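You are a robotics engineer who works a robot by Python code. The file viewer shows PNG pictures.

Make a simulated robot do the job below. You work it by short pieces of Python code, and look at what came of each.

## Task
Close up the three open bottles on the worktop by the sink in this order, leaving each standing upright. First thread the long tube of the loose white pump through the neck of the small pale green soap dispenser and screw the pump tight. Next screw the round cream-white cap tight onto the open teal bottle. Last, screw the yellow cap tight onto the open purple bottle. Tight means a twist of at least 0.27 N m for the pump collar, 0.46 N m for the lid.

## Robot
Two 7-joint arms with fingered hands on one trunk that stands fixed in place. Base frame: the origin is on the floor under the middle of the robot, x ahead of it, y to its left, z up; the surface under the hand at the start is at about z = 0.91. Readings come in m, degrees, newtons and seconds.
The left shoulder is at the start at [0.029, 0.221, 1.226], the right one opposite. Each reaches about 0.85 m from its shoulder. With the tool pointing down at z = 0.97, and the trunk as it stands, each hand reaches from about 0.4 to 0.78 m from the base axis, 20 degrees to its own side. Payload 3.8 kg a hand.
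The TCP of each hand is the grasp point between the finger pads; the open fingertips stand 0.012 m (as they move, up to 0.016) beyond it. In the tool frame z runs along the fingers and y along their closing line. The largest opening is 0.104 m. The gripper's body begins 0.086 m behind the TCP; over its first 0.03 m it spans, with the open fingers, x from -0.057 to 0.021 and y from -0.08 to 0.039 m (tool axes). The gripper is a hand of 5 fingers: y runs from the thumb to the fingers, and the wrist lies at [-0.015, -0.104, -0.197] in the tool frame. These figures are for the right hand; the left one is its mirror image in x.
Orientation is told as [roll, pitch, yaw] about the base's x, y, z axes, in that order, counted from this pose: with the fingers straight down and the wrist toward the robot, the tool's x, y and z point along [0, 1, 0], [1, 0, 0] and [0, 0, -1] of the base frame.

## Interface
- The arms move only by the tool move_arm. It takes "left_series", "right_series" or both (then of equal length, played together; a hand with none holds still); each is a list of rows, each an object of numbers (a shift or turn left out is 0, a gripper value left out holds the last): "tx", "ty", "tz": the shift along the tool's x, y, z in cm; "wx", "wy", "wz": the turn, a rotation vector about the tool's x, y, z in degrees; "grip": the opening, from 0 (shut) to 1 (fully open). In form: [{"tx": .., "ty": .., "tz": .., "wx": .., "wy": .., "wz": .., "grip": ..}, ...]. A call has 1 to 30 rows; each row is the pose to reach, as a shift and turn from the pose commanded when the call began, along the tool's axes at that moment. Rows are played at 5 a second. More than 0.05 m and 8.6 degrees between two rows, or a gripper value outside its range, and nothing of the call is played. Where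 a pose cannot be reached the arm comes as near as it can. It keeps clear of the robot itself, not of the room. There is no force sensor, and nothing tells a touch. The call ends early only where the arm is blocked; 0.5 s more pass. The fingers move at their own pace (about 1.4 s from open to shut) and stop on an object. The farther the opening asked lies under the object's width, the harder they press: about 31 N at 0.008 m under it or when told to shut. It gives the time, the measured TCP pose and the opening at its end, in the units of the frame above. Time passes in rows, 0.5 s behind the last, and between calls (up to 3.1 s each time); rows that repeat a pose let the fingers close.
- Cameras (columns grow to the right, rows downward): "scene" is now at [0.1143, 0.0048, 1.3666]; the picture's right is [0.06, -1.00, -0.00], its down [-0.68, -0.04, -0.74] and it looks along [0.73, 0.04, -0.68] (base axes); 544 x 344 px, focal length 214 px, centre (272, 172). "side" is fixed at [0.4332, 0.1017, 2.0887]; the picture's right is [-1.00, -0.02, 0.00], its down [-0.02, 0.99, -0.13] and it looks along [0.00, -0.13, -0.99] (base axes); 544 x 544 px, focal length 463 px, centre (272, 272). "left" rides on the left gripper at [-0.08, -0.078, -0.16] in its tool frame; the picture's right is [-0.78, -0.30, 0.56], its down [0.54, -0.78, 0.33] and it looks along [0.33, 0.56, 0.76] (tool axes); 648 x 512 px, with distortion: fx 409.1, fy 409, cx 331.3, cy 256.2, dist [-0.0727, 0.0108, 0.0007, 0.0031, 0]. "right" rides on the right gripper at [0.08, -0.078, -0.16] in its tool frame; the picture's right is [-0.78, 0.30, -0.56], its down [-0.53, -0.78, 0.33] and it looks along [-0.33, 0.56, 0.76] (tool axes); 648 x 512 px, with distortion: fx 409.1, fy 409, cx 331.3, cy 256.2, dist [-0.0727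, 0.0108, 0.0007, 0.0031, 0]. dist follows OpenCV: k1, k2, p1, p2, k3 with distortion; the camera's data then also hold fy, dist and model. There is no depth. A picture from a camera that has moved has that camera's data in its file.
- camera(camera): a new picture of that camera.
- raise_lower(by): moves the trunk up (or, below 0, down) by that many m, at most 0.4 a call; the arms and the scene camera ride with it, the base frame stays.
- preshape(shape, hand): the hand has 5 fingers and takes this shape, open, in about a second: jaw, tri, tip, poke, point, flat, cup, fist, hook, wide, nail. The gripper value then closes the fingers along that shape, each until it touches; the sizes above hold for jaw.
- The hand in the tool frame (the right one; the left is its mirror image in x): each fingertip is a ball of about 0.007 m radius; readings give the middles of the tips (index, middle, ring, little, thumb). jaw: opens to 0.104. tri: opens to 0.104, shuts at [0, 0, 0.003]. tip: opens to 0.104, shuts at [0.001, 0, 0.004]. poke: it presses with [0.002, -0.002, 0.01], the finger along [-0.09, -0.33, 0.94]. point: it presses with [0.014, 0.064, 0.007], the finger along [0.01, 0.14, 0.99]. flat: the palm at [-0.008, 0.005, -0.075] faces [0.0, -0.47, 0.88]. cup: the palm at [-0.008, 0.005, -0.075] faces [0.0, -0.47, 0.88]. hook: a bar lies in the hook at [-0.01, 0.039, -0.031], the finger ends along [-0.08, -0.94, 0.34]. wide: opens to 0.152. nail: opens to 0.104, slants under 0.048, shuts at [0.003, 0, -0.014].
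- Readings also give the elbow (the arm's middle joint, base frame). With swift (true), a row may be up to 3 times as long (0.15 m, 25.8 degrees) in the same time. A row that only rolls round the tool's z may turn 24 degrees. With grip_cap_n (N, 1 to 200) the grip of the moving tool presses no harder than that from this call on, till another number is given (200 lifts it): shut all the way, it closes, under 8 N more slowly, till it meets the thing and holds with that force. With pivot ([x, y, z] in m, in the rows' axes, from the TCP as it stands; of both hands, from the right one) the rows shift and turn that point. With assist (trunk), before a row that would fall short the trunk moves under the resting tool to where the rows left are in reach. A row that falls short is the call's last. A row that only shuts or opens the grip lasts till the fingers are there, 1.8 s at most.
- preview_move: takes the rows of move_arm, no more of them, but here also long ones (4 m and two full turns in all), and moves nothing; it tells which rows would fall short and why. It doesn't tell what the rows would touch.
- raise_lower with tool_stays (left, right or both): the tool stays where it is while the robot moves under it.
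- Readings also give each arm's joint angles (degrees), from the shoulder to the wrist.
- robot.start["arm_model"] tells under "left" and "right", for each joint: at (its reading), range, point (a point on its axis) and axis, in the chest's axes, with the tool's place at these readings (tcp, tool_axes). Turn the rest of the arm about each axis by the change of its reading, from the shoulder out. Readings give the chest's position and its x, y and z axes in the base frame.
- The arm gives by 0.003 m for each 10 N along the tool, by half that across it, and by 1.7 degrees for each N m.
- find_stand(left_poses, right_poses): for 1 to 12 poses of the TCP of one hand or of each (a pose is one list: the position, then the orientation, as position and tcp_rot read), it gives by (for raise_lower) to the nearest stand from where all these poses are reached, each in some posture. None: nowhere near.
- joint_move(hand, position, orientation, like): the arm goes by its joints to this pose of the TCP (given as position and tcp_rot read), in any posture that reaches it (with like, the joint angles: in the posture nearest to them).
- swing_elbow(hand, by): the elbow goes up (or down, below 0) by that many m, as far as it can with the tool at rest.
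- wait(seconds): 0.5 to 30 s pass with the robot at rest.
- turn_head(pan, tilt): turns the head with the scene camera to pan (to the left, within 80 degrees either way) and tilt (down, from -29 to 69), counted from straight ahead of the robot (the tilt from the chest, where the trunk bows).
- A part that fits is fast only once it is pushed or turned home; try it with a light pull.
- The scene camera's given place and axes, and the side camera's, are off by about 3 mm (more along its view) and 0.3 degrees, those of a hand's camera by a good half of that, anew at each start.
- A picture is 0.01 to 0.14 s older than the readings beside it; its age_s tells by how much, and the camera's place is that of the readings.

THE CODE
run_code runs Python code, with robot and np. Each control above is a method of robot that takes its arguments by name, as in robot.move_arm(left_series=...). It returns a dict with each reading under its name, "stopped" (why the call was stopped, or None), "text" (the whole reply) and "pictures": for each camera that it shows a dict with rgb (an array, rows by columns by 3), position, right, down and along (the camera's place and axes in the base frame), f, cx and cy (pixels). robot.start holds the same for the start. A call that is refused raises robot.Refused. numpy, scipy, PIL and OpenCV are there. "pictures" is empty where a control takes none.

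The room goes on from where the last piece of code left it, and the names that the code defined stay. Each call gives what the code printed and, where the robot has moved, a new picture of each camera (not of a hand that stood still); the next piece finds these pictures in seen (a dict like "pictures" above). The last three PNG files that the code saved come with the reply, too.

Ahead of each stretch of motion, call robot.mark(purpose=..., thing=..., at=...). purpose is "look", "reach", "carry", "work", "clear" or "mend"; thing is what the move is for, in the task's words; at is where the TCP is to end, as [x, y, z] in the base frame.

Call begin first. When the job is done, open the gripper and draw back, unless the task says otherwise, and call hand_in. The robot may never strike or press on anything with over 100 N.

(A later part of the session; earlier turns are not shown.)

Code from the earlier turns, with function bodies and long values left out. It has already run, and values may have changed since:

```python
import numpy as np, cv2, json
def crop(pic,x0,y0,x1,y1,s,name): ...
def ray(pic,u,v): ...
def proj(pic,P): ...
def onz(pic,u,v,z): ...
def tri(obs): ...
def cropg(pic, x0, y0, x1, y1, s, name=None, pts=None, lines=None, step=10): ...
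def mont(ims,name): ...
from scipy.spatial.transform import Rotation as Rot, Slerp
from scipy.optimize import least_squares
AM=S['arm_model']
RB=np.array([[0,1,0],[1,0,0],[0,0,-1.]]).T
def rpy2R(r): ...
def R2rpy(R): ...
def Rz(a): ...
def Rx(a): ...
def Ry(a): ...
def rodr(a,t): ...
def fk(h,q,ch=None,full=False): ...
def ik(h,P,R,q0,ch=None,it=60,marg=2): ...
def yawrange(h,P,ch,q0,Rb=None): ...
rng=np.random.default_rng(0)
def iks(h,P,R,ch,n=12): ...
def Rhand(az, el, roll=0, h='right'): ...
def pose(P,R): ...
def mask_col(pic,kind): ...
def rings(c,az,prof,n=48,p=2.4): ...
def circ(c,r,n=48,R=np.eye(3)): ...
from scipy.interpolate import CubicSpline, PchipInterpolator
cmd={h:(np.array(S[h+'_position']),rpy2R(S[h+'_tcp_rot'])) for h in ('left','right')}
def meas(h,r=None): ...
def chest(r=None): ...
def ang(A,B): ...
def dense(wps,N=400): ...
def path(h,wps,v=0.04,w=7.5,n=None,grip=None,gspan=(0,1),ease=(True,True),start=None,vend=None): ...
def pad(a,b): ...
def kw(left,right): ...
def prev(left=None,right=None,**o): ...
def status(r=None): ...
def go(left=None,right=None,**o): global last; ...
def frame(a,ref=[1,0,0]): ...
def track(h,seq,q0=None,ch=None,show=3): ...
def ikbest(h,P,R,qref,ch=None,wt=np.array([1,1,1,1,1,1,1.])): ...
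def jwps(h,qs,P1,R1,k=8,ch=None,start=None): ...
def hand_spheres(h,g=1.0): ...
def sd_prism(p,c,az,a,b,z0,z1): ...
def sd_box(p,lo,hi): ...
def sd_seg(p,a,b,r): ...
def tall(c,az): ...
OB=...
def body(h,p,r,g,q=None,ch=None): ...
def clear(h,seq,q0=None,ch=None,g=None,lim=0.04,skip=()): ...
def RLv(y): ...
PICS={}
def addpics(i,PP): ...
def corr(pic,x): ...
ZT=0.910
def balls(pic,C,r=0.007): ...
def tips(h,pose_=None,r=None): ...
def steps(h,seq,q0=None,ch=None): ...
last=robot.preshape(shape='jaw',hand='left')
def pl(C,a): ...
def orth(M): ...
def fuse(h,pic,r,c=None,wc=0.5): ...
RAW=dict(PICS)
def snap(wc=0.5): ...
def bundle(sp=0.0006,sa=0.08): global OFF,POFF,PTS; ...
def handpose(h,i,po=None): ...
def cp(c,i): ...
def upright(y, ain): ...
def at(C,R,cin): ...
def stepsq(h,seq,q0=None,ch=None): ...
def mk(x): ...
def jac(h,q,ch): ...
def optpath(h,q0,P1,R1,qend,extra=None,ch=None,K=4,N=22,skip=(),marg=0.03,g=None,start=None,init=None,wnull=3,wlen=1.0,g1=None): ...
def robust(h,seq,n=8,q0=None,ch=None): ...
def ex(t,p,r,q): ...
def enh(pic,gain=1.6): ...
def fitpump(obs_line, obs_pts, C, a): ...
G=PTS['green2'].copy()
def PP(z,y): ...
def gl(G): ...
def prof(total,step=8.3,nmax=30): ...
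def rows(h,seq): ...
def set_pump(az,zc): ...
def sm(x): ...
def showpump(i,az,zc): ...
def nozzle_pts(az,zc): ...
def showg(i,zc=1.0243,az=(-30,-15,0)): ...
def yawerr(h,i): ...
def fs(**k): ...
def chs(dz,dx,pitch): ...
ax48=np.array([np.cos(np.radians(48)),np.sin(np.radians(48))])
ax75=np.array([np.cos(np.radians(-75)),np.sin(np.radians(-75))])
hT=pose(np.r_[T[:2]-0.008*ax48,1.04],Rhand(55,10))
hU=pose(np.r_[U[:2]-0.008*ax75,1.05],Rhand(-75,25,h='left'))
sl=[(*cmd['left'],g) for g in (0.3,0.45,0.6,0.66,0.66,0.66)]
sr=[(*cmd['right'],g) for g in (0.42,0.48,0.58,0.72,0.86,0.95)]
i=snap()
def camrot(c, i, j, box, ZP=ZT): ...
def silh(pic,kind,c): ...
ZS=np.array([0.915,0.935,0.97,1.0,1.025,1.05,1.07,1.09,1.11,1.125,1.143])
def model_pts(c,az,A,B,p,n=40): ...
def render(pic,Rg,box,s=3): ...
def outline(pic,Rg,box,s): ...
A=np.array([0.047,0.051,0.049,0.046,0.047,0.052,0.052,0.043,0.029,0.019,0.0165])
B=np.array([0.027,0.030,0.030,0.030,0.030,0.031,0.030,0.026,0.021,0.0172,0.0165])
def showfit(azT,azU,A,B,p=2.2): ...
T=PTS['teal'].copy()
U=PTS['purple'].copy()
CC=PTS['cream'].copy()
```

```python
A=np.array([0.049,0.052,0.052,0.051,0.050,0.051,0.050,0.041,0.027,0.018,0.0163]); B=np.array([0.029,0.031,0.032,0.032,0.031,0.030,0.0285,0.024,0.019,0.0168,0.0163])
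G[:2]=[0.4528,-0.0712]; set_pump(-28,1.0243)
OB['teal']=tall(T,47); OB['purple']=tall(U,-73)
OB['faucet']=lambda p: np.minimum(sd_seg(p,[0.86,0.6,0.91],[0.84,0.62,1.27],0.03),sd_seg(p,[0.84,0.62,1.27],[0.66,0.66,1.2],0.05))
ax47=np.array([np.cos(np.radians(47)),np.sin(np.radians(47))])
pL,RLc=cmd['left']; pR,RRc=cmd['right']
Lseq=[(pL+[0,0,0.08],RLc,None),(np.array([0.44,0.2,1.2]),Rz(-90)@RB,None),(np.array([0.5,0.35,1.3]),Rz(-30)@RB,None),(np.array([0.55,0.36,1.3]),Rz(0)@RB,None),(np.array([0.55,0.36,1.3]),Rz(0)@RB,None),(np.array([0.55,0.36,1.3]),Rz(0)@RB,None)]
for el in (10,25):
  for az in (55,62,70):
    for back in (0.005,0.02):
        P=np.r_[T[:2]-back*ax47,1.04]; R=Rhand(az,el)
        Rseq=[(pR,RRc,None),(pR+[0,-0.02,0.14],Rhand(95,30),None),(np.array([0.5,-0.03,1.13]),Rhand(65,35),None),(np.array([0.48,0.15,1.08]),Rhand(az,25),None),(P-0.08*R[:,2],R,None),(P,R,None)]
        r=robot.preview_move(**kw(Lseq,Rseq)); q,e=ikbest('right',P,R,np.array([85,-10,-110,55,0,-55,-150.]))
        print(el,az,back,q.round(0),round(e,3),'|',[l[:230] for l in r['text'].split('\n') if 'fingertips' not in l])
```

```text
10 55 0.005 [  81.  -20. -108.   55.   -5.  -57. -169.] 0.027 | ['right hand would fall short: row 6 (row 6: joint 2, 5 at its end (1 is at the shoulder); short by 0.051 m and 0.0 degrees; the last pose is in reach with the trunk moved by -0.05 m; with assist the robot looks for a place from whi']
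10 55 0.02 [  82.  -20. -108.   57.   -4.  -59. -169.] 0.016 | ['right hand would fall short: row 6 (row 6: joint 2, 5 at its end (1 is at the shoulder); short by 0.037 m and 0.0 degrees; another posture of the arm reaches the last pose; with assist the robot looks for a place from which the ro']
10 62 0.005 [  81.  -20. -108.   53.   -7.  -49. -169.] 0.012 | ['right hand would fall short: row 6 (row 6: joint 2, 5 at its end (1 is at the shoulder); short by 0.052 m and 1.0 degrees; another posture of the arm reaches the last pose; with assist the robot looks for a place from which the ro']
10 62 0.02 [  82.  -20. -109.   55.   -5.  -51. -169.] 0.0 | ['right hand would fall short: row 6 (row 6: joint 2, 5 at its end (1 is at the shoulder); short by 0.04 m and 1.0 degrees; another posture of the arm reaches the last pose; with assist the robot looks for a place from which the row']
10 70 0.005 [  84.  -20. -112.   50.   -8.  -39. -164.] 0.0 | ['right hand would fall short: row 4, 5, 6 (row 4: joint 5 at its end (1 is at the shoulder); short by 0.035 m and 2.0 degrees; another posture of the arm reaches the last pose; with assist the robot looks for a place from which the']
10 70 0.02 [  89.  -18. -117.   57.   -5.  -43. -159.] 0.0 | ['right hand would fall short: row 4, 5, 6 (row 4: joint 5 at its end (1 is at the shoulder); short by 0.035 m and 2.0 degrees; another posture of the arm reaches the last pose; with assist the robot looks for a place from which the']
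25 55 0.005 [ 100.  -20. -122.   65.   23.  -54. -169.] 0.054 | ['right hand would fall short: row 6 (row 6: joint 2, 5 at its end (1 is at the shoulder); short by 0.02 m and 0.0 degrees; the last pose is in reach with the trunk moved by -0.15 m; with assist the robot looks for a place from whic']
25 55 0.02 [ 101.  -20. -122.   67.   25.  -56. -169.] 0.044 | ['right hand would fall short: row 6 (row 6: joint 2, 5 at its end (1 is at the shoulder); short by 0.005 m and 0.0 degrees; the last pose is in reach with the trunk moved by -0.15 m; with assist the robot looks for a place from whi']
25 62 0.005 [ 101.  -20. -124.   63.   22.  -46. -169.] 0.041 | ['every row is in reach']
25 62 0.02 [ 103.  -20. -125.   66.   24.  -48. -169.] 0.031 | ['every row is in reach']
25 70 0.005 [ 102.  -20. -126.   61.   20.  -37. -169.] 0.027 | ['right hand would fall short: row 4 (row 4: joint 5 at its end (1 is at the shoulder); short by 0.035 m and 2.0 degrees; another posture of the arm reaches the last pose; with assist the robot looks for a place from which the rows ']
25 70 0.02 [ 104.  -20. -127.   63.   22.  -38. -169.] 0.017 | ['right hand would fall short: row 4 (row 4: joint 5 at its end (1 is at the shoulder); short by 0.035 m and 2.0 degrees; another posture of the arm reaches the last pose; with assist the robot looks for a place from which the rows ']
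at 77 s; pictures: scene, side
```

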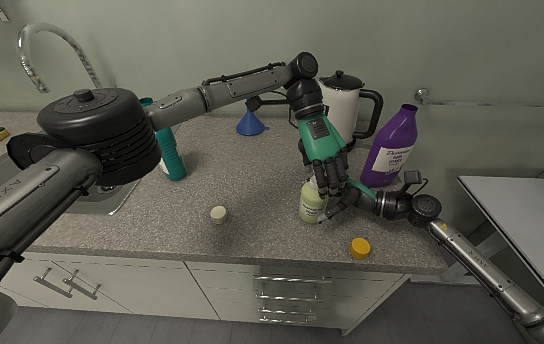

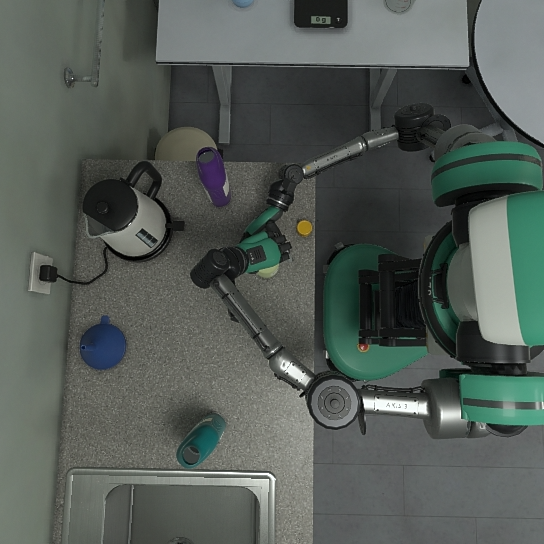

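```python
def bestsol(h,P,R,ch,n=10):
    rg=np.array(AM[h]['range']); out=[]
    for k in range(n):
        q0=np.r_[rng.uniform(50,130),rng.uniform(-20,20),rng.uniform(-140,-20),rng.uniform(20,90),rng.uniform(-160,160),rng.uniform(-70,70),rng.uniform(-160,160)]
        def f(q):
            p,r=fk(h,q,ch); m=np.minimum(q-rg[:,0],rg[:,1]-q)
            return np.r_[(P-p)*3000,900*Rot.from_matrix(R@r.T).as_rotvec(),0.03*np.maximum(20-m,0)]
        s=least_squares(f,q0,max_nfev=60); q=s.x; m=np.minimum(q-rg[:,0],rg[:,1]-q).min()
        if np.linalg.norm(s.fun[:6])<3: out.append((round(m,1),q.round(0)))
    out.sort(key=lambda t:-t[0]); o=[]
    for m,q in out:
        if not any(np.abs(q-x[1]).max()<40 for x in o): o.append((m,q))
    return o[:2]
for ch,nm in ((chest(),'0'),(chs(-0.08,0.015,5.5),'-0.08')):
  for el in (0,12,25):
    for az in (55,63):
        P=np.r_[T[:2]-0.012*ax47,1.04]; print(nm,el,az,bestsol('right',P,Rhand(az,el),ch))
```

```text
0 0 55 [(np.float64(-4.8), array([ 64., -28., -89.,  39., 143.,  52.,  14.])), (np.float64(-5.5), array([  71.,  -29., -104.,   39.,  -23.,  -55., -159.]))]
0 0 63 [(np.float64(1.5), array([ 63., -22., -87.,  45., 139.,  43.,  14.])), (np.float64(-7.9), array([ 46., -27., -56.,  45., -68., -31., 180.]))]
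0 12 55 [(np.float64(-2.3), array([ 66., -25., -84.,  46., 158.,  54.,  -8.])), (np.float64(-3.0), array([ 61., -26., -76.,  46., -30., -52., 167.]))]
0 12 63 [(np.float64(3.3), array([ 66., -20., -83.,  52., -21., -45., 169.])), (np.float64(1.6), array([ 57., -21., -70.,  52., 150.,  42., -21.]))]
0 25 55 [(np.float64(-3.8), array([ 72., -27., -84.,  46.,  -3., -58., 154.])), (np.float64(-7.0), array([  93.,  -30., -116.,   46., -151.,   54.,   -6.]))]
0 25 63 [(np.float64(2.2), array([ 75., -21., -87.,  52.,   3., -51., 152.])), (np.float64(-2.1), array([  96.,  -25., -118.,   52., -153.,   46.,   -5.]))]
-0.08 0 55 [(np.float64(0.9), array([ 72., -22., -86.,  56., 154.,  59.,   2.])), (np.float64(0.7), array([  82.,  -22.,  -98.,   56.,  -14.,  -62., -170.]))]
-0.08 0 63 [(np.float64(6.5), array([ 75., -16., -88.,  61., 157.,  52.,   4.])), (np.float64(0.7), array([ 53., -22., -61.,  61., -44., -41., 162.]))]
-0.08 12 55 [(np.float64(-2.7), array([ 61., -26., -65.,  59., 152.,  58., -29.])), (np.float64(-4.1), array([ 106.,  -27., -119.,   59.,   26.,  -59., -167.]))]
-0.08 12 63 [(np.float64(4.7), array([ 67., -18., -72.,  63., -16., -52., 152.])), (np.float64(-0.3), array([ 110.,  -23., -122.,   63.,   22.,  -50., -162.]))]
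-0.08 25 55 [(np.float64(-0.7), array([ 86., -24., -86.,  56.,  11., -66., 153.])), (np.float64(-2.2), array([ 102.,  -25., -105.,   56., -148.,   61.,  -13.]))]
-0.08 25 63 [(np.float64(4.8), array([ 86., -18., -86.,  61.,  14., -58., 149.])), (np.float64(3.0), array([ 103.,  -20., -106.,   61., -149.,   53.,  -14.]))]
at 77 s; pictures: none, as the robot has not moved
```

```python
def margsol(h,P,R,ch,q0):
    rg=np.array(AM[h]['range'])
    def f(q):
        p,r=fk(h,q,ch); m=np.minimum(q-rg[:,0],rg[:,1]-q)
        return np.r_[(P-p)*3000,900*Rot.from_matrix(R@r.T).as_rotvec(),0.01*np.maximum(15-m,0)**1.5]
    s=least_squares(f,np.array(q0,float),max_nfev=150); q=s.x
    return round(float(np.minimum(q-rg[:,0],rg[:,1]-q).min()),1),q.round(0),round(float(np.linalg.norm(s.fun[:6])),1)
for ch,nm in ((chest(),'0'),(chs(-0.08,0.015,5.5),'-0.08')):
  for az in (62,69):
    for el,z in ((22,1.04),(32,1.03),(42,1.02)):
        P=np.r_[T[:2]-0.012*ax47,z]; print(nm,az,el,'ii',margsol('right',P,Rhand(az,el),ch,[96,-20,-115,52,-150,46,-5]))
    for el,z in ((-5,1.05),(4,1.04)):
        P=np.r_[T[:2]-0.012*ax47,z]; print(nm,az,el,'i',margsol('right',P,Rhand(az,el),ch,[75,-20,-105,45,-15,-50,-160]))
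```

```text
0 62 22 ii (-1.5, array([  93.,  -25., -116.,   52., -159.,   48.,   -1.]), 0.0)
0 62 32 ii (-1.8, array([  87.,  -25., -103.,   47., -155.,   51.,  -26.]), 0.0)
0 62 42 ii (-7.3, array([  83.,  -30.,  -93.,   37., -152.,   54.,  -46.]), 0.0)
0 62 -5 i (-0.5, array([  64.,  -23.,  -90.,   42.,  -45.,  -46., -156.]), 0.0)
0 62 4 i (1.1, array([  75.,  -22., -104.,   48.,  -19.,  -49., -163.]), 0.0)
0 69 22 ii (1.0, array([  96.,  -22., -120.,   55., -160.,   39.,    2.]), 0.0)
0 69 32 ii (2.3, array([  87.,  -21., -103.,   51., -154.,   44.,  -30.]), 0.0)
0 69 42 ii (-2.5, array([  82.,  -25.,  -91.,   42., -151.,   50.,  -52.]), 0.0)
0 69 -5 i (3.6, array([  65.,  -19.,  -90.,   45.,  -48.,  -38., -152.]), 0.0)
0 69 4 i (5.1, array([  76.,  -18., -103.,   50.,  -23.,  -41., -161.]), 0.0)
-0.08 62 22 ii (3.5, array([ 101.,  -20., -105.,   61., -155.,   54.,  -11.]), 0.0)
-0.08 62 32 ii (1.7, array([  94.,  -21.,  -93.,   56., -152.,   59.,  -33.]), 0.0)
-0.08 62 42 ii (-3.7, array([  95.,  -27.,  -90.,   47., -144.,   62.,  -48.]), 0.0)
-0.08 62 -5 i (4.6, array([  83.,  -18.,  -99.,   59.,  -20.,  -56., -161.]), 0.0)
-0.08 62 4 i (3.7, array([  95.,  -19., -110.,   62.,    1.,  -56., -163.]), 0.0)
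-0.08 69 22 ii (6.9, array([ 103.,  -16., -107.,   64., -154.,   46.,  -11.]), 0.0)
-0.08 69 32 ii (5.7, array([  93.,  -17.,  -92.,   59., -151.,   52.,  -38.]), 0.0)
-0.08 69 42 ii (0.6, array([  95.,  -22.,  -90.,   51., -141.,   57.,  -53.]), 0.0)
-0.08 69 -5 i (8.7, array([  83.,  -14.,  -98.,   61.,  -24.,  -47., -159.]), 0.0)
-0.08 69 4 i (7.5, array([  95.,  -15., -110.,   64.,   -4.,  -48., -161.]), 0.0)
at 77 s; pictures: none, as the robot has not moved
```

```python
cinC=np.array([0.0015,0.0008,0.004])
def capat(h,C,y): 
    c=cinC*([1,1,1] if h=='left' else [-1,1,1]); return at(C,Rz(y)@RB,c)
pL,RLc=cmd['left']
for y in (-110,-90,-60,-30,0,30):
    pre=capat('left',np.r_[CC[:2],0.955],y)
    Rm=Slerp([0,1],Rot.from_matrix([RLc,pre[1]]))(0.55).as_matrix() if y<15 else Rz(-60)@RB
    sl=path('left',[(pL+[0,0.002,0.062],Rz(8)@RLc),(np.array([0.44,0.07,1.085]),Rm),(pre[0]+[0,-0.004,0.035],Rz(-3)@pre[1]),pre],v=0.035,w=7)
    Q,em=stepsq('left',sl); print(y,len(sl),np.abs(np.diff(Q,axis=0)).max().round(0),round(em,4),Q[-1].round(0),'min|j6|',np.abs(Q[:,5]).min().round(0))
    s2=path('left',[(pre[0]+[0.005,0.003,0.06],Rz(3)@pre[1]),capat('left',[0.50,0.24,1.17],(y+90)/2),capat('left',np.r_[T[:2],1.28],90)],start=pre,v=0.035,w=7)
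    Q2,em=stepsq('left',s2,Q[-1]); print('    carry',len(s2),np.abs(np.diff(Q2,axis=0)).max().round(0),round(em,4),Q2[-1].round(0),'j4max',Q2[:,3].max().round(0))
```

```text
-110 14 7.0 0.0001 [ 88.  57. -94.  98. 122. -70. -77.] min|j6| 70.0
    carry 33 9.0 0.0001 [ 126.   22. -110.   41.   76. -115.   93.] j4max 113.0
-90 15 8.0 0.0001 [ 90.  63. -97. 107. 116. -57. -58.] min|j6| 57.0
    carry 30 9.0 0.0001 [ 126.   22. -110.   41.   76. -115.   93.] j4max 116.0
-60 19 7.0 0.0001 [  96.   70. -105.  120.   93.  -43.  -14.] min|j6| 43.0
    carry 26 10.0 0.0001 [ 126.   22. -110.   41.   76. -115.   93.] j4max 123.0
-30 23 10.0 0.0001 [ 102.   70. -112.  130.   59.  -47.   42.] min|j6| 47.0
    carry 22 10.0 0.0001 [ 126.   22. -110.   41.   76. -115.   93.] j4max 131.0
0 27 10.0 0.0001 [ 105.   61. -115.  133.   45.  -67.   85.] min|j6| 48.0
    carry 18 12.0 0.0001 [ 127.   22. -110.   41.   76. -115.   93.] j4max 134.0
30 32 10.0 0.0001 [ 110.   47. -120.  129.   53.  -85.  118.] min|j6| 51.0
    carry 15 13.0 0.0001 [ 127.   22. -111.   41.   77. -115.   93.] j4max 130.0
at 77 s; pictures: none, as the robot has not moved
```

```python
y=-45
gr=capat('left',np.r_[CC[:2],0.9232],y)
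Rm=Slerp([0,1],Rot.from_matrix([RLc,gr[1]]))(0.55).as_matrix()
sl=path('left',[(pL+[0,0.002,0.062],Rz(6)@RLc),(np.array([0.44,0.07,1.085]),Rm),(gr[0]+[0,-0.003,0.05],Rz(-3)@gr[1]),gr],v=0.03,w=7,grip=0.6,gspan=(0.3,0.6))
Q,em=stepsq('left',sl); print(len(sl),np.abs(np.diff(Q,axis=0)).max(1).round(0),em)
clear('left',sl)
r=prev(left=sl); assert 'every row is in reach' in r['text']
robot.mark(purpose='reach',thing='round cream-white cap',at=gr[0].tolist())
r=go(left=sl); print(r['left_fingertips'])
i=snap()
def capl(C,a=np.array([0,0,-1.])):
    F=frame(a,[0.9,0.1,0.1]); return [circ(C+a*s,0.0188,R=F) for s in (-0.0118,0.0118)]
LL=capl(np.r_[CC[:2],0.922]); TT=tips('left',handpose('left',i))
mont([cropg(enh(cp('left',i),1.3),250,230,430,430,4,lines=LL+balls(cp('left',i),TT)),cropg(enh(cp('right',i),1.3),120,280,260,400,6,lines=LL+balls(cp('right',i),TT))],'a.png')
```

```text
22 [ 1.  2.  4.  6.  6.  6.  6.  6.  6.  6.  6.  6.  7.  7.  8.  8.  9. 10.
  9.  6.  4.  1.] 0.0001076161217925221
left clearances {'green': (0.019, 0, 'tip'), 'pump': (0.019, 5, 'tip'), 'cream': (0.012, 21, 'tip'), 'top': (0.005, 21, 'tip')} q end [  96.   70. -111.  124.   70.  -38.   16.]
every row is in reach
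left fingertips at the last pose, as now bent (base frame): [[0.449, 0.127, 0.924], [0.461, 0.139, 0.924], [0.474, 0.15, 0.928], [0.485, 0.158, 0.941], [0.394, 0.19, 0.925]]
t 82.1 stopped None chest [-0.0092, -0.0004, 1.2282] [0.9978, 0.0, -0.0667]
left [0.4231 0.1606 0.9283] [-0.4, 0.1, -45.2] open 0.0639 err mm [-1.   1.   1.1] deg [-0.21  0.35 -0.2 ] q [97.8, 69.6, -112.8, 123.4, 71.3, -37.1, 15.3] elbow [0.1557, 0.486, 1.2231]
right [ 0.4502 -0.0687  0.9694] [74.0, -0.1, 14.2] open 0.0956 err mm [-0.9  0.2 -0.1] deg [ 0.02 -0.1   0.2 ] q [13.1, 42.1, -22.9, 103.5, -70.5, 43.1, -170.2] elbow [0.0914, -0.4069, 1.008]
left joints allow a turn about the tool's z of: [190.0, -140.0]
[[-0.0053, 0.0379, 0.0045], [0.01, 0.0388, 0.0036], [0.0279, 0.0392, 0.0004], [0.0427, 0.0408, -0.0119], [0.0001, -0.0387, 0.003]]
snap 21 {'left': array([-0.8,  0.1,  0.2]), 'right': array([-0.3,  0.3, -0.1])}
at 82 s; pictures: scene, left, side, a.png
```

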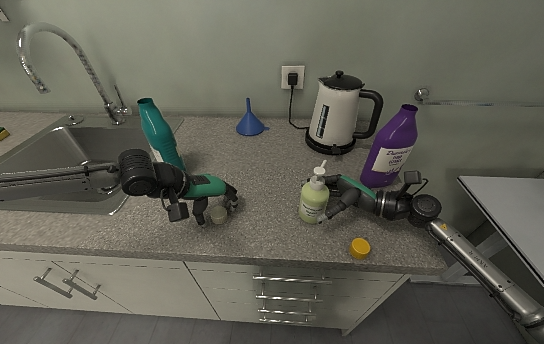

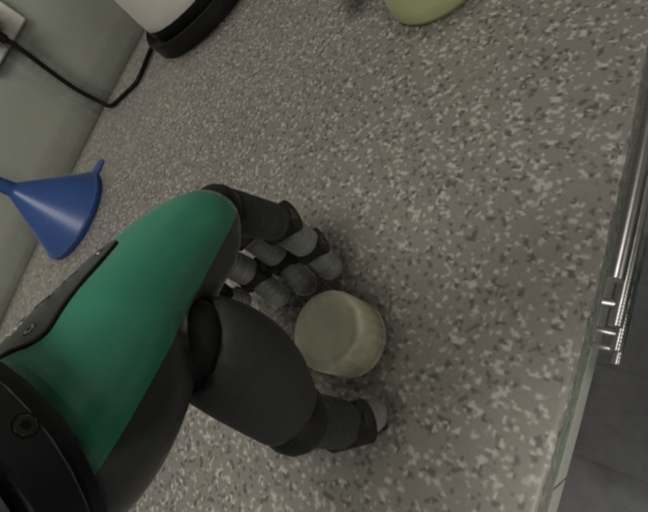

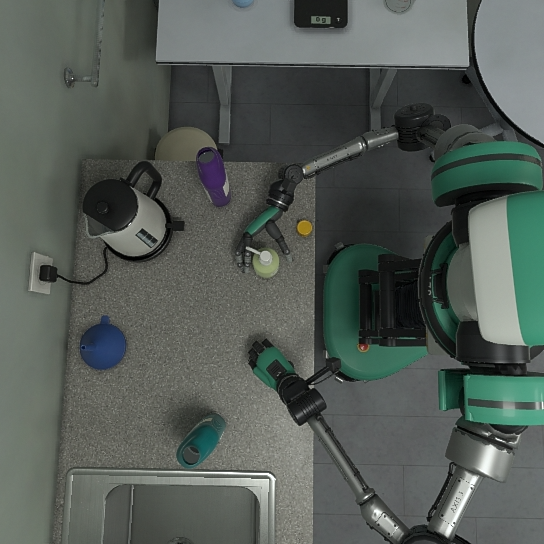

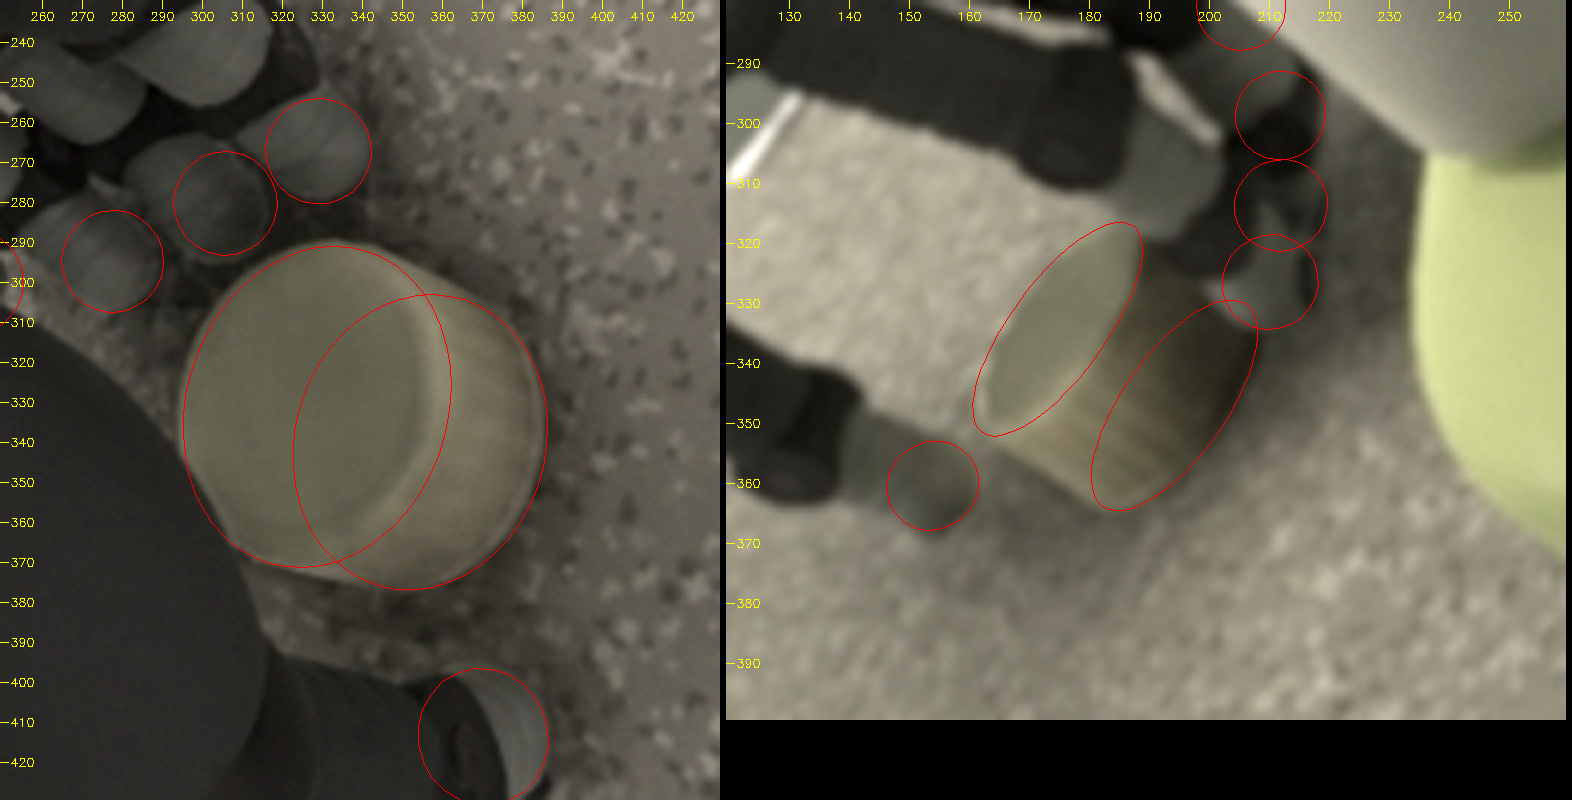

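```python
robot.mark(purpose='reach',thing='grip the round cream-white cap',at=cmd['left'][0].tolist())
p,R=cmd['left']; p2=p+R@np.array([0,0.0006,0])
r=go(left=[(p2,R,g) for g in (0.52,0.44,0.37,0.27,0.27,0.27)]); print(r['left_fingertips'])
i=snap()
TT=tips('left',handpose('left',i))
mont([cropg(enh(cp('left',i),1.3),250,230,430,430,4,lines=LL),cropg(enh(cp('right',i),1.3),120,280,260,400,6,lines=LL)],'a.png')
OB.pop('cream',None)
RH=Rhand(67,26); PH=np.r_[T[:2]-0.010*ax47,1.033]
dirA=np.array([np.cos(np.radians(58)),np.sin(np.radians(58)),0])
PHpre=PH-0.085*dirA+[0,0,0.1]
print(margsol('right',PHpre,RH,chest(),[100,-10,-110,70,-140,50,-30]))
qe=margsol('right',PHpre,RH,chest(),[100,-10,-110,70,-140,50,-30])[1]
wr_,Qr=optpath('right',last['right_joint angles'],PHpre,RH,qe,None,g=1.0,wlen=1.2,wnull=2)
sr=path('right',wr_,v=0.03,w=6); Q,em=stepsq('right',sr)
for (p,r,g),q in zip(sr,Q[1:]): print(p.round(3),R2rpy(r).round(0),q.round(0))
robust('right',sr,8); clear('right',sr,g=1.0)
```

```text
t 84.6 stopped None chest [-0.0101, -0.0011, 1.2283] [0.9978, 0.0, -0.0662]
left [0.4246 0.1615 0.9278] [-0.2, 0.0, -45.2] open 0.0329 err mm [0.1 2.3 0.6] deg [-0.14  0.14 -0.2 ] q [97.7, 69.5, -112.7, 123.2, 71.4, -37.1, 15.2] elbow [0.1557, 0.486, 1.2231]
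right [ 0.4498 -0.0686  0.9691] [74.0, -0.1, 14.2] open 0.0956 err mm [-1.3  0.3 -0.4] deg [ 0.02 -0.1   0.2 ] q [13.1, 42.1, -22.9, 103.4, -70.5, 43.1, -170.2] elbow [0.0914, -0.4069, 1.008]
left joints allow a turn about the tool's z of: [190.0, -140.0]
[[-0.0055, 0.0237, 0.0036], [0.0107, 0.0251, 0.004], [0.028, 0.0191, 0.0006], [0.0435, 0.021, -0.0114], [-0.0003, -0.0215, 0.002]]
snap 22 {'left': array([-0.4,  0.6,  0.1]), 'right': array([-0.6,  0.3, -0.3])}
(15.0, array([ 110.,   -3., -109.,   87., -149.,   54.,   -8.]), 0.0)
[ 0.453 -0.07   0.975] [74.  1. 14.] [  14.   43.  -23.  104.  -71.   43. -168.]
[ 0.457 -0.075  0.991] [74.  2. 16.] [  18.   44.  -24.  104.  -71.   46. -164.]
[ 0.463 -0.082  1.018] [73.  5. 17.] [  23.   46.  -25.  103.  -71.   50. -158.]
[ 0.469 -0.087  1.046] [73. 10. 18.] [  29.   48.  -27.  103.  -71.   54. -150.]
[ 0.478 -0.083  1.072] [72. 15. 18.] [  37.   48.  -30.  102.  -73.   58. -140.]
[ 0.489 -0.064  1.089] [73. 21. 17.] [  44.   46.  -34.  100.  -76.   61. -130.]
[ 0.497 -0.037  1.099] [72. 26. 16.] [  50.   42.  -38.   98.  -80.   63. -121.]
[ 0.504 -0.01   1.105] [71. 30. 14.] [  55.   39.  -42.   97.  -84.   64. -113.]
[0.51  0.019 1.109] [69. 34. 10.] [  60.   35.  -46.   95.  -89.   65. -104.]
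[0.516 0.047 1.112] [65. 37.  5.] [ 64.  31. -50.  94. -94.  67. -94.]
[0.522 0.075 1.113] [61. 39. -2.] [  68.   27.  -54.   93. -100.   68.  -84.]
[0.526 0.103 1.115] [ 56.  38. -10.] [  72.   23.  -58.   92. -107.   69.  -75.]
[0.529 0.132 1.117] [ 53.  35. -15.] [  75.   18.  -61.   91. -115.   70.  -67.]
[0.532 0.158 1.119] [ 53.  30. -19.] [  78.   14.  -65.   91. -123.   70.  -60.]
[0.535 0.18  1.122] [ 53.  25. -22.] [  79.   11.  -68.   91. -131.   70.  -54.]
[0.538 0.199 1.123] [ 55.  20. -23.] [  80.    8.  -71.   90. -139.   69.  -50.]
[0.54  0.216 1.125] [ 57.  14. -24.] [  80.    5.  -73.   89. -146.   68.  -46.]
[0.541 0.232 1.127] [ 59.   9. -24.] [  80.    3.  -76.   89. -154.   67.  -43.]
[0.539 0.247 1.13 ] [ 62.   4. -24.] [  80.    1.  -78.   88. -161.   66.  -40.]
[0.537 0.257 1.132] [ 63.   1. -23.] [  82.    0.  -81.   87. -164.   65.  -37.]
[0.535 0.26  1.133] [ 64.   0. -23.] [  84.   -0.  -84.   87. -164.   64.  -34.]
perturbed (max step, j5 end) [(10, -164), (10, -164), (10, -164), (10, -164), (10, -164), (10, -164), (10, -164), (10, -164)]
right clearances {'top': (0.017, 0, 'tip'), 'green': (0.016, 1, 'thumb'), 'pump': (0.028, 4, 'thumb'), 'purple': (0.038, 4, 'wrist')} q end [  87.    0.  -87.   87. -162.   63.  -31.]
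at 85 s; pictures: scene, left, side, a.png
```

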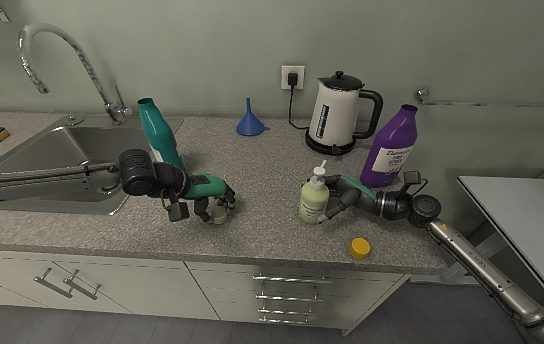

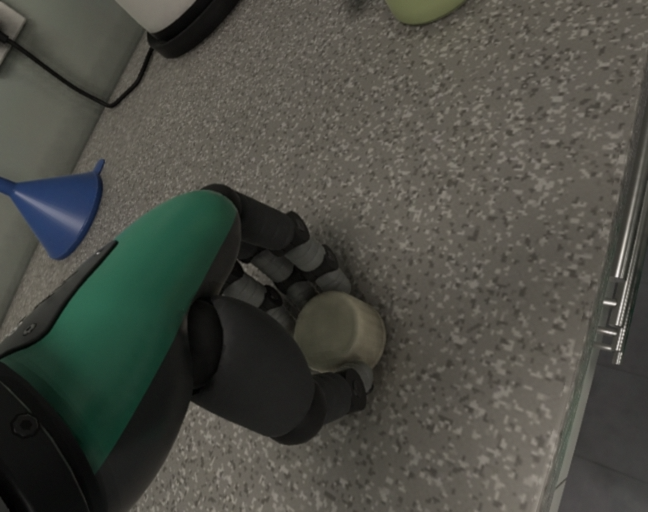

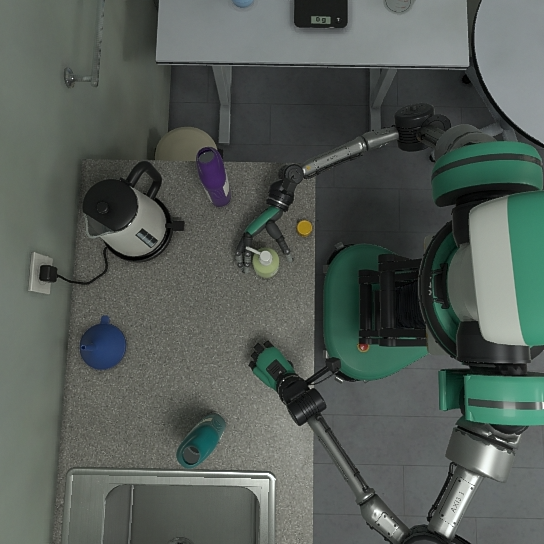

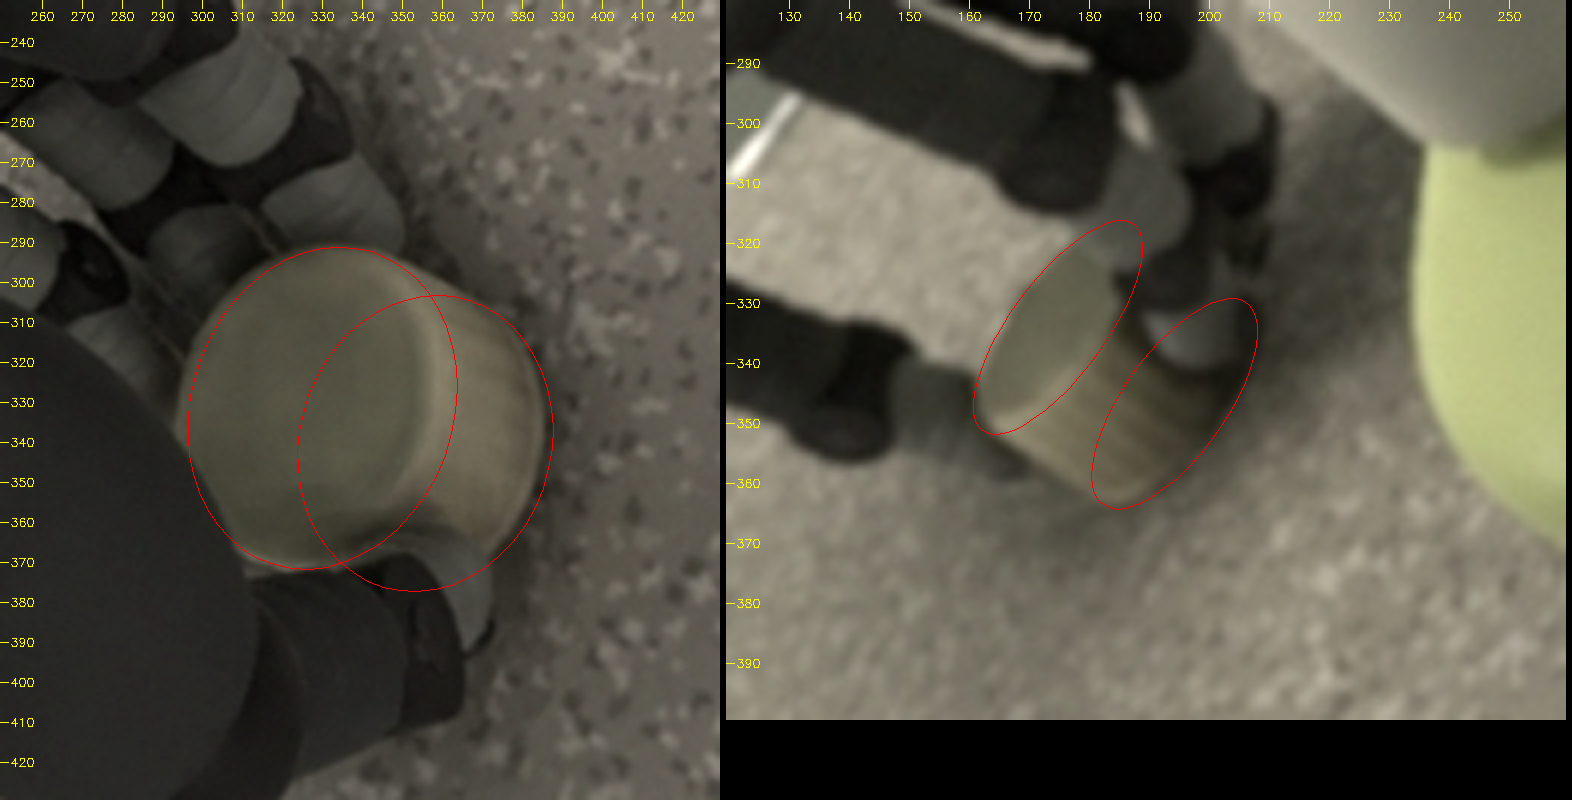

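```python
RH=Rhand(67,31); PH=np.r_[T[:2]-0.010*ax47,1.030]; PHpre=PH-0.085*dirA+[0,0,0.1]
qe=margsol('right',PHpre,RH,chest(),[100,-10,-110,70,-140,50,-30])[1]
wr_,Qr2=optpath('right',last['right_joint angles'],PHpre,RH,qe,None,g=1.0,wlen=1.3,wnull=2,init=Qr[[5,10,14,19,24]])
N=26
sr=path('right',wr_,v=0.03,w=6,n=N-2,grip=1.0); sr=[(*cmd['right'],None)]*2+sr
p,R=cmd['left']; topL=capat('left',np.r_[T[:2],1.285],78)
sl=path('left',[(p+[0.004,0.004,0.06],Rz(4)@R),capat('left',[0.49,0.26,1.2],15),topL],v=0.035,w=7,n=N)
def inter(sl,sr,gl_=0.3,gr_=1.0,ch=None,ql0=None,qr0=None):
    ch=ch or chest(); a,b=pad(sl,sr); Ql,e1=stepsq('left',a,ql0,ch); Qr,e2=stepsq('right',b,qr0,ch); o=[]
    for k in range(len(a)):
        w1,r1,n1=body('left',a[k][0],a[k][1],gl_,Ql[k+1],ch); w2,r2,n2=body('right',b[k][0],b[k][1],gr_,Qr[k+1],ch)
        D=np.linalg.norm(w1[:,None]-w2[None],axis=2)-r1[:,None]-r2[None]; j=np.unravel_index(D.argmin(),D.shape); o.append((round(float(D.min()),3),k,n1[j[0]],n2[j[1]]))
    print('hand to hand',min(o),'steps',np.abs(np.diff(Ql,axis=0)).max().round(0),np.abs(np.diff(Qr,axis=0)).max().round(0),'err',round(e1,4),round(e2,4),Ql[-1].round(0),Qr[-1].round(0))
    return Ql,Qr
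inter(sl,sr); clear('left',sl); clear('right',sr)
print([round(ang(a[1],b[1]),1) for a,b in zip(sl[:-1],sl[1:])])
r=prev(left=sl,right=sr)
```

```text
hand to hand (0.086, 25, 'forearm', 'cam') steps 7.0 8.0 err 0.0001 0.0001 [ 126.   29. -104.   52.   71. -112.   87.] [  78.   -3.  -76.   85. -164.   68.  -46.]
left clearances {'top': (0.011, 0, 'tip')} q end [ 126.   29. -104.   52.   71. -112.   87.]
right clearances {'top': (0.012, 1, 'tip'), 'green': (0.015, 3, 'thumb'), 'pump': (0.026, 5, 'fing')} q end [  81.   -2.  -79.   85. -162.   68.  -43.]
[np.float64(0.9), np.float64(1.9), np.float64(3.0), np.float64(4.3), np.float64(5.3), np.float64(5.7), np.float64(5.7), np.float64(5.7), np.float64(5.7), np.float64(5.7), np.float64(5.7), np.float64(5.7), np.float64(5.7), np.float64(5.7), np.float64(5.7), np.float64(5.7), np.float64(5.7), np.float64(5.7), np.float64(5.7), np.float64(5.7), np.float64(5.7), np.float64(5.7), np.float64(5.4), np.float64(3.4), np.float64(1.1)]
every row is in reach
left fingertips at the last pose, as now bent (base frame): [[0.6, 0.362, 1.285], [0.583, 0.366, 1.285], [0.566, 0.364, 1.289], [0.551, 0.369, 1.301], [0.584, 0.318, 1.287]]
right fingertips at the last pose, as now bent (base frame): [[0.586, 0.246, 1.133], [0.586, 0.236, 1.119], [0.581, 0.225, 1.107], [0.569, 0.205, 1.104], [0.482, 0.284, 1.13]]
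at 85 s; pictures: scene, side
```

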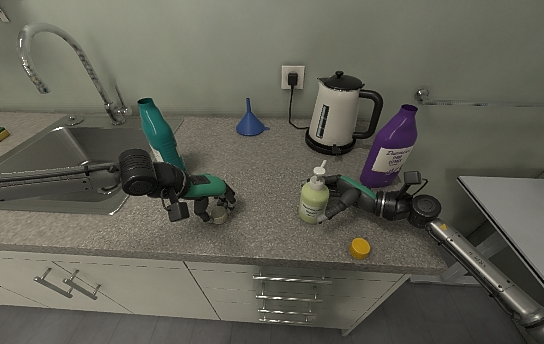

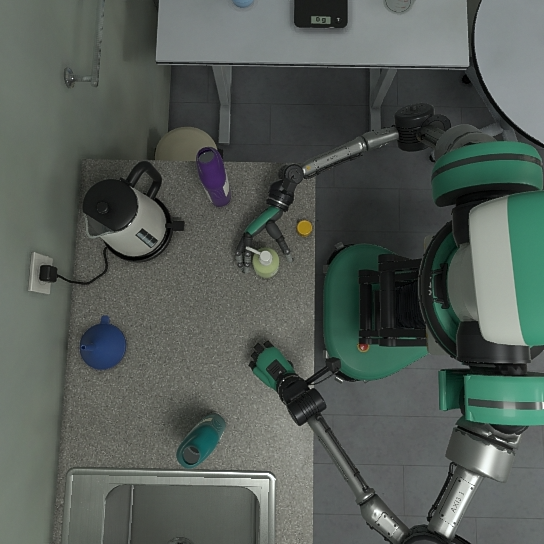

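```python
robot.mark(purpose='carry',thing='cream-white cap to the teal bottle, the right hand coming to steady the bottle',at=topL[0].tolist())
r=go(left=sl,right=sr); print(r['left_fingertips'])
i=snap()
```

```text
t 90.3 stopped None chest [-0.0104, 0.0001, 1.2299] [0.9979, 0.0, -0.0655]
left [0.5893 0.3388 1.2892] [-0.2, 0.4, 78.1] open 0.0328 err mm [0.7 0.1 0.2] deg [-0.43 -0.11  0.1 ] q [125.5, 28.6, -101.8, 51.2, 70.0, -112.7, 86.3] elbow [0.2626, 0.3364, 1.3657]
right [0.5344 0.2609 1.1307] [59.0, 0.0, -23.0] open 0.1008 err mm [-1.1  0.5  0.7] deg [-0.  0.  0.] q [91.1, -0.8, -88.6, 85.7, -154.7, 64.1, -34.2] elbow [0.3187, -0.1885, 1.2119]
left joints allow a turn about the tool's z of: [130.0, -20.0]
right joints allow a turn about the tool's z of: [130.0, -20.0]
[[-0.0055, 0.0237, 0.0036], [0.0107, 0.0251, 0.004], [0.028, 0.0191, 0.0006], [0.0435, 0.021, -0.0114], [-0.0011, -0.0228, 0.003]]
snap 23 {'left': array([ 0.2,  0. , -0.4]), 'right': array([-0.3,  0.3,  0.4])}
at 90 s; pictures: scene, right, left, side
```

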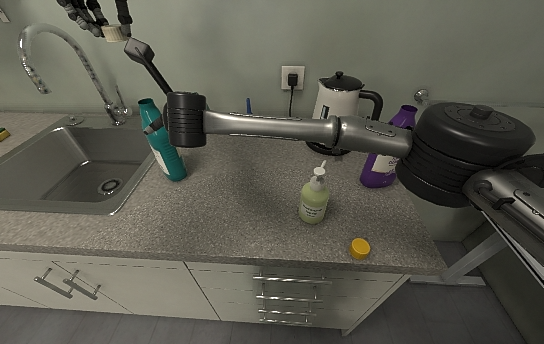

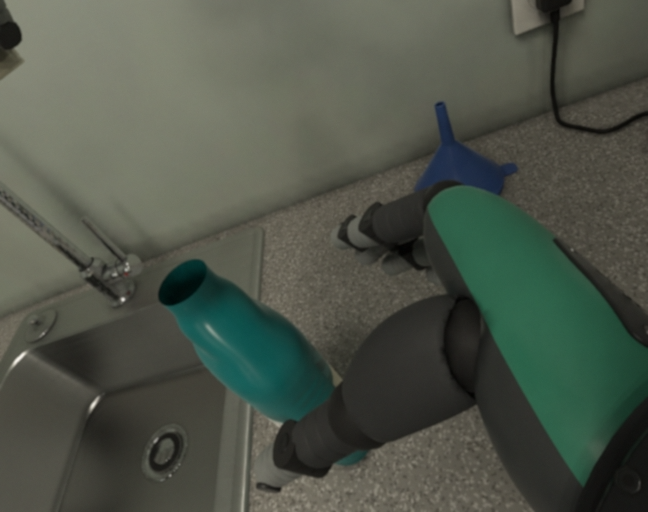

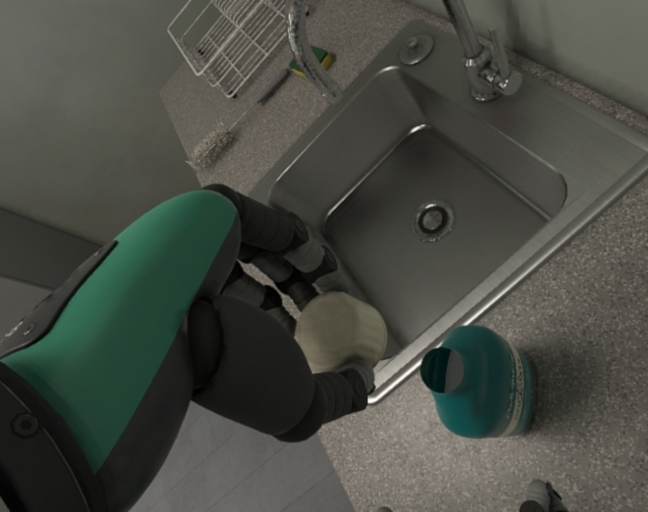

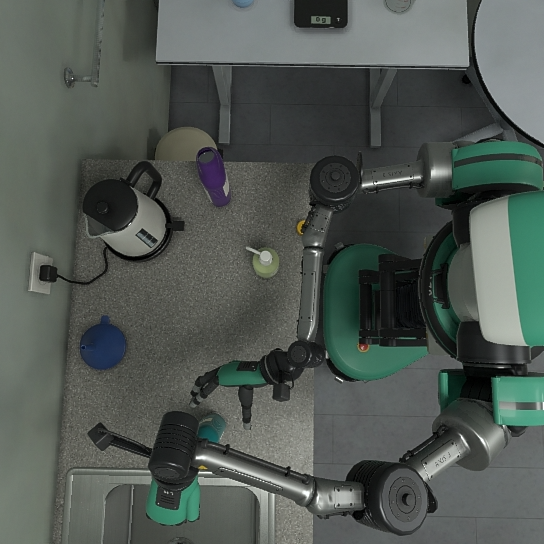

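```python
def pv(left=None,right=None):
    r=robot.preview_move(**kw(left,right)); return [l[:200] for l in r['text'].split('\n') if 'fingertips' not in l]
for az,el,back,z in ((67,31,0.010,1.030),(67,28,0.010,1.04),(64,28,0.010,1.04),(61,28,0.010,1.04),(67,28,0.0,1.04),(67,28,-0.01,1.04),(64,28,-0.01,1.04)):
    R=Rhand(az,el); P=np.r_[T[:2]-back*ax47,z]
    s=path('right',[(P-0.06*dirA+[0,0,0.02],R),(P,R)],v=0.015,w=3); Q,em=stepsq('right',s)
    print(az,el,back,z,Q[-1].round(0),round(em,4),pv(right=s))
s=[(*capat('left',np.r_[T[:2],z],y),None) for z,y in [(1.2,85),(1.137,100)]+[(1.137,y) for y in range(85,-120,-15)]]
print(pv(left=s))
Q,em=stepsq('left',s)
for x,q in zip(s,Q[1:]): print(R2rpy(x[1])[2].round(0),q.round(0))
```

```text
67 31 0.01 1.03 [  81.  -21.  -95.   49. -162.   47.  -32.] 0.0001 ['every row is in reach']
67 28 0.01 1.04 [  84.  -20.  -99.   51. -162.   46.  -25.] 0.0001 ['every row is in reach']
64 28 0.01 1.04 [  84.  -22. -100.   50. -163.   49.  -23.] 0.0001 ['every row is in reach']
61 28 0.01 1.04 [  83.  -23.  -99.   50. -164.   52.  -23.] 0.0026 ['every row is in reach']
67 28 0.0 1.04 [  82.  -23.  -96.   46. -164.   44.  -28.] 0.0002 ['every row is in reach']
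67 28 -0.01 1.04 [  82.  -23.  -95.   45. -164.   42.  -30.] 0.0089 ['right hand would fall short: row 12, 13 (row 12: joint 2, 5 at its end (1 is at the shoulder); short by 0.005 m and 0.0 degrees; the last pose is in reach with the trunk moved by -0.1 m; with assist t']
64 28 -0.01 1.04 [  82.  -23.  -96.   46. -164.   46.  -27.] 0.0139 ['right hand would fall short: row 12, 13 (row 12: joint 2, 5 at its end (1 is at the shoulder); short by 0.01 m and 0.0 degrees; the last pose is in reach with the trunk moved by -0.1 m; with assist th']
['left hand would fall short: row 15, 16 (row 15: the arm is stretched; short by 0.001 m and 6.0 degrees; no clear posture reaches the last pose from here; it does with the tool turned by [13.0, -27.0, ']
85.0 [ 119.   34. -103.   62.   71. -112.  102.]
100.0 [ 112.   31. -103.   57.   72. -114.  116.]
85.0 [ 114.   37. -104.   68.   70. -108.  108.]
70.0 [ 115.   43. -104.   77.   68. -101.   98.]
55.0 [ 116.   49. -103.   84.   67.  -94.   86.]
40.0 [ 116.   54. -103.   89.   68.  -85.   73.]
25.0 [ 116.   58. -101.   91.   70.  -77.   58.]
10.0 [ 115.   62. -100.   91.   76.  -70.   41.]
-5.0 [113.  63. -98.  88.  86. -65.  21.]
-20.0 [111.  63. -96.  83.  97. -64.  -0.]
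-35.0 [109.  61. -93.  75. 108. -67. -22.]
-50.0 [106.  57. -90.  66. 116. -74. -42.]
-65.0 [105.  51. -88.  53. 122. -84. -60.]
-80.0 [104.  41. -87.  37. 124. -96. -78.]
-95.0 [ 105.   24.  -86.    7.  120. -112. -102.]
-110.0 [ 105.   23.  -85.    7.  116. -115. -114.]
at 90 s; pictures: scene, side
```

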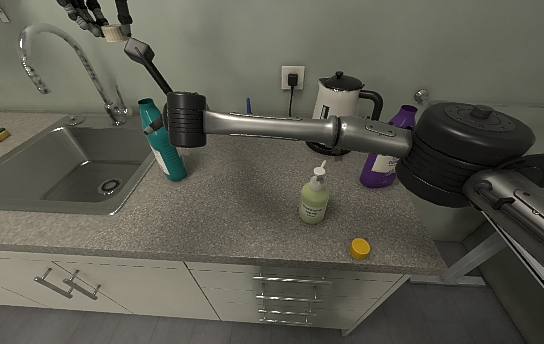

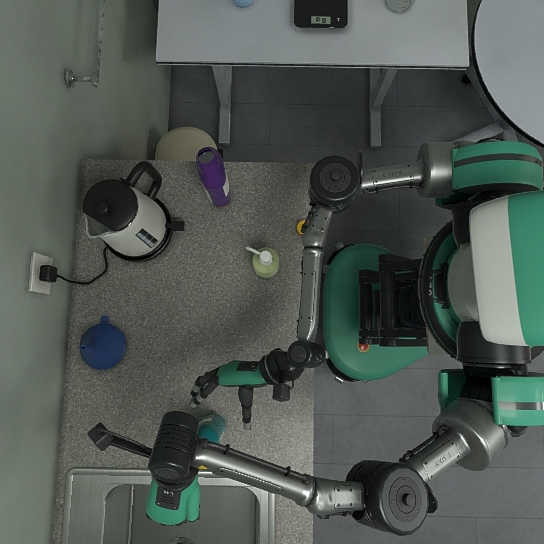

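```python
from scipy.ndimage import map_coordinates, gaussian_filter
def edgefit(pic,C,r,a=np.array([0,0,-1.]),arc=None,win=4,sign=0,chan=None):
    # edge points near a projected circle
    g=np.asarray(pic['rgb']).astype(float); g=g.mean(2) if chan is None else g@np.array(chan,float); g=gaussian_filter(g,0.7)
    q=proj(pic,circ(C,r,72,frame(a,[0.9,0.1,0.1])))[:-1]; c=q.mean(0); t=np.roll(q,-1,0)-np.roll(q,1,0); n=np.c_[t[:,1],-t[:,0]]; n/=np.linalg.norm(n,axis=1)[:,None]; n*=np.sign(((q-c)*n).sum(1))[:,None]
    s=np.arange(-win,win+.01,.25); o=[]
    for p,m in zip(q,n):
        th=np.degrees(np.arctan2(m[1],m[0]))%360
        if arc and not any((th-a0)%360<=(a1-a0)%360 for a0,a1 in arc): continue
        v=map_coordinates(g,[p[1]+s*m[1],p[0]+s*m[0]],order=1); d=np.gradient(v); d=np.abs(d) if sign==0 else sign*d; k=d.argmax()
        if 0<k<len(s)-1: o.append(p+s[k]*m)
    return np.array(o)
def circdist(pic,C,r,a,pts):
    q=proj(pic,circ(C,r,180,frame(a,[0.9,0.1,0.1]))); A_=q[:-1];D=q[1:]-A_
    t=np.clip(((pts[:,None]-A_)*D).sum(2)/(D*D).sum(1),0,1); E=pts[:,None]-A_-t[...,None]*D; d=np.linalg.norm(E,axis=2); k=d.argmin(1); j=np.arange(len(pts))
    return d[j,k]*np.sign(D[k,0]*E[j,k,1]-D[k,1]*E[j,k,0])
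i=23; l,rr,s_=cp('left',i),cp('right',i),cp('scene',i)
p,R=handpose('left',i); Cc=p+R@np.array([0.002,0.001,0.0052])
mont([cropg(enh(l,1.6),280,280,480,410,5,lines=[circ(T,0.0163)]+capl(Cc)),cropg(enh(rr,1.6),150,250,220,320,8,lines=[circ(T,0.0163)])],'a.png')
mont([cropg(enh(s_,1.5),90,10,145,55,12,lines=capl(Cc)),cropg(enh(PICS[('left',22)],2),280,280,400,390,5),cropg(enh(PICS[('left',23)],2),280,280,400,390,5)],'b.png')
```

```text
at 90 s; pictures: a.png, b.png
```

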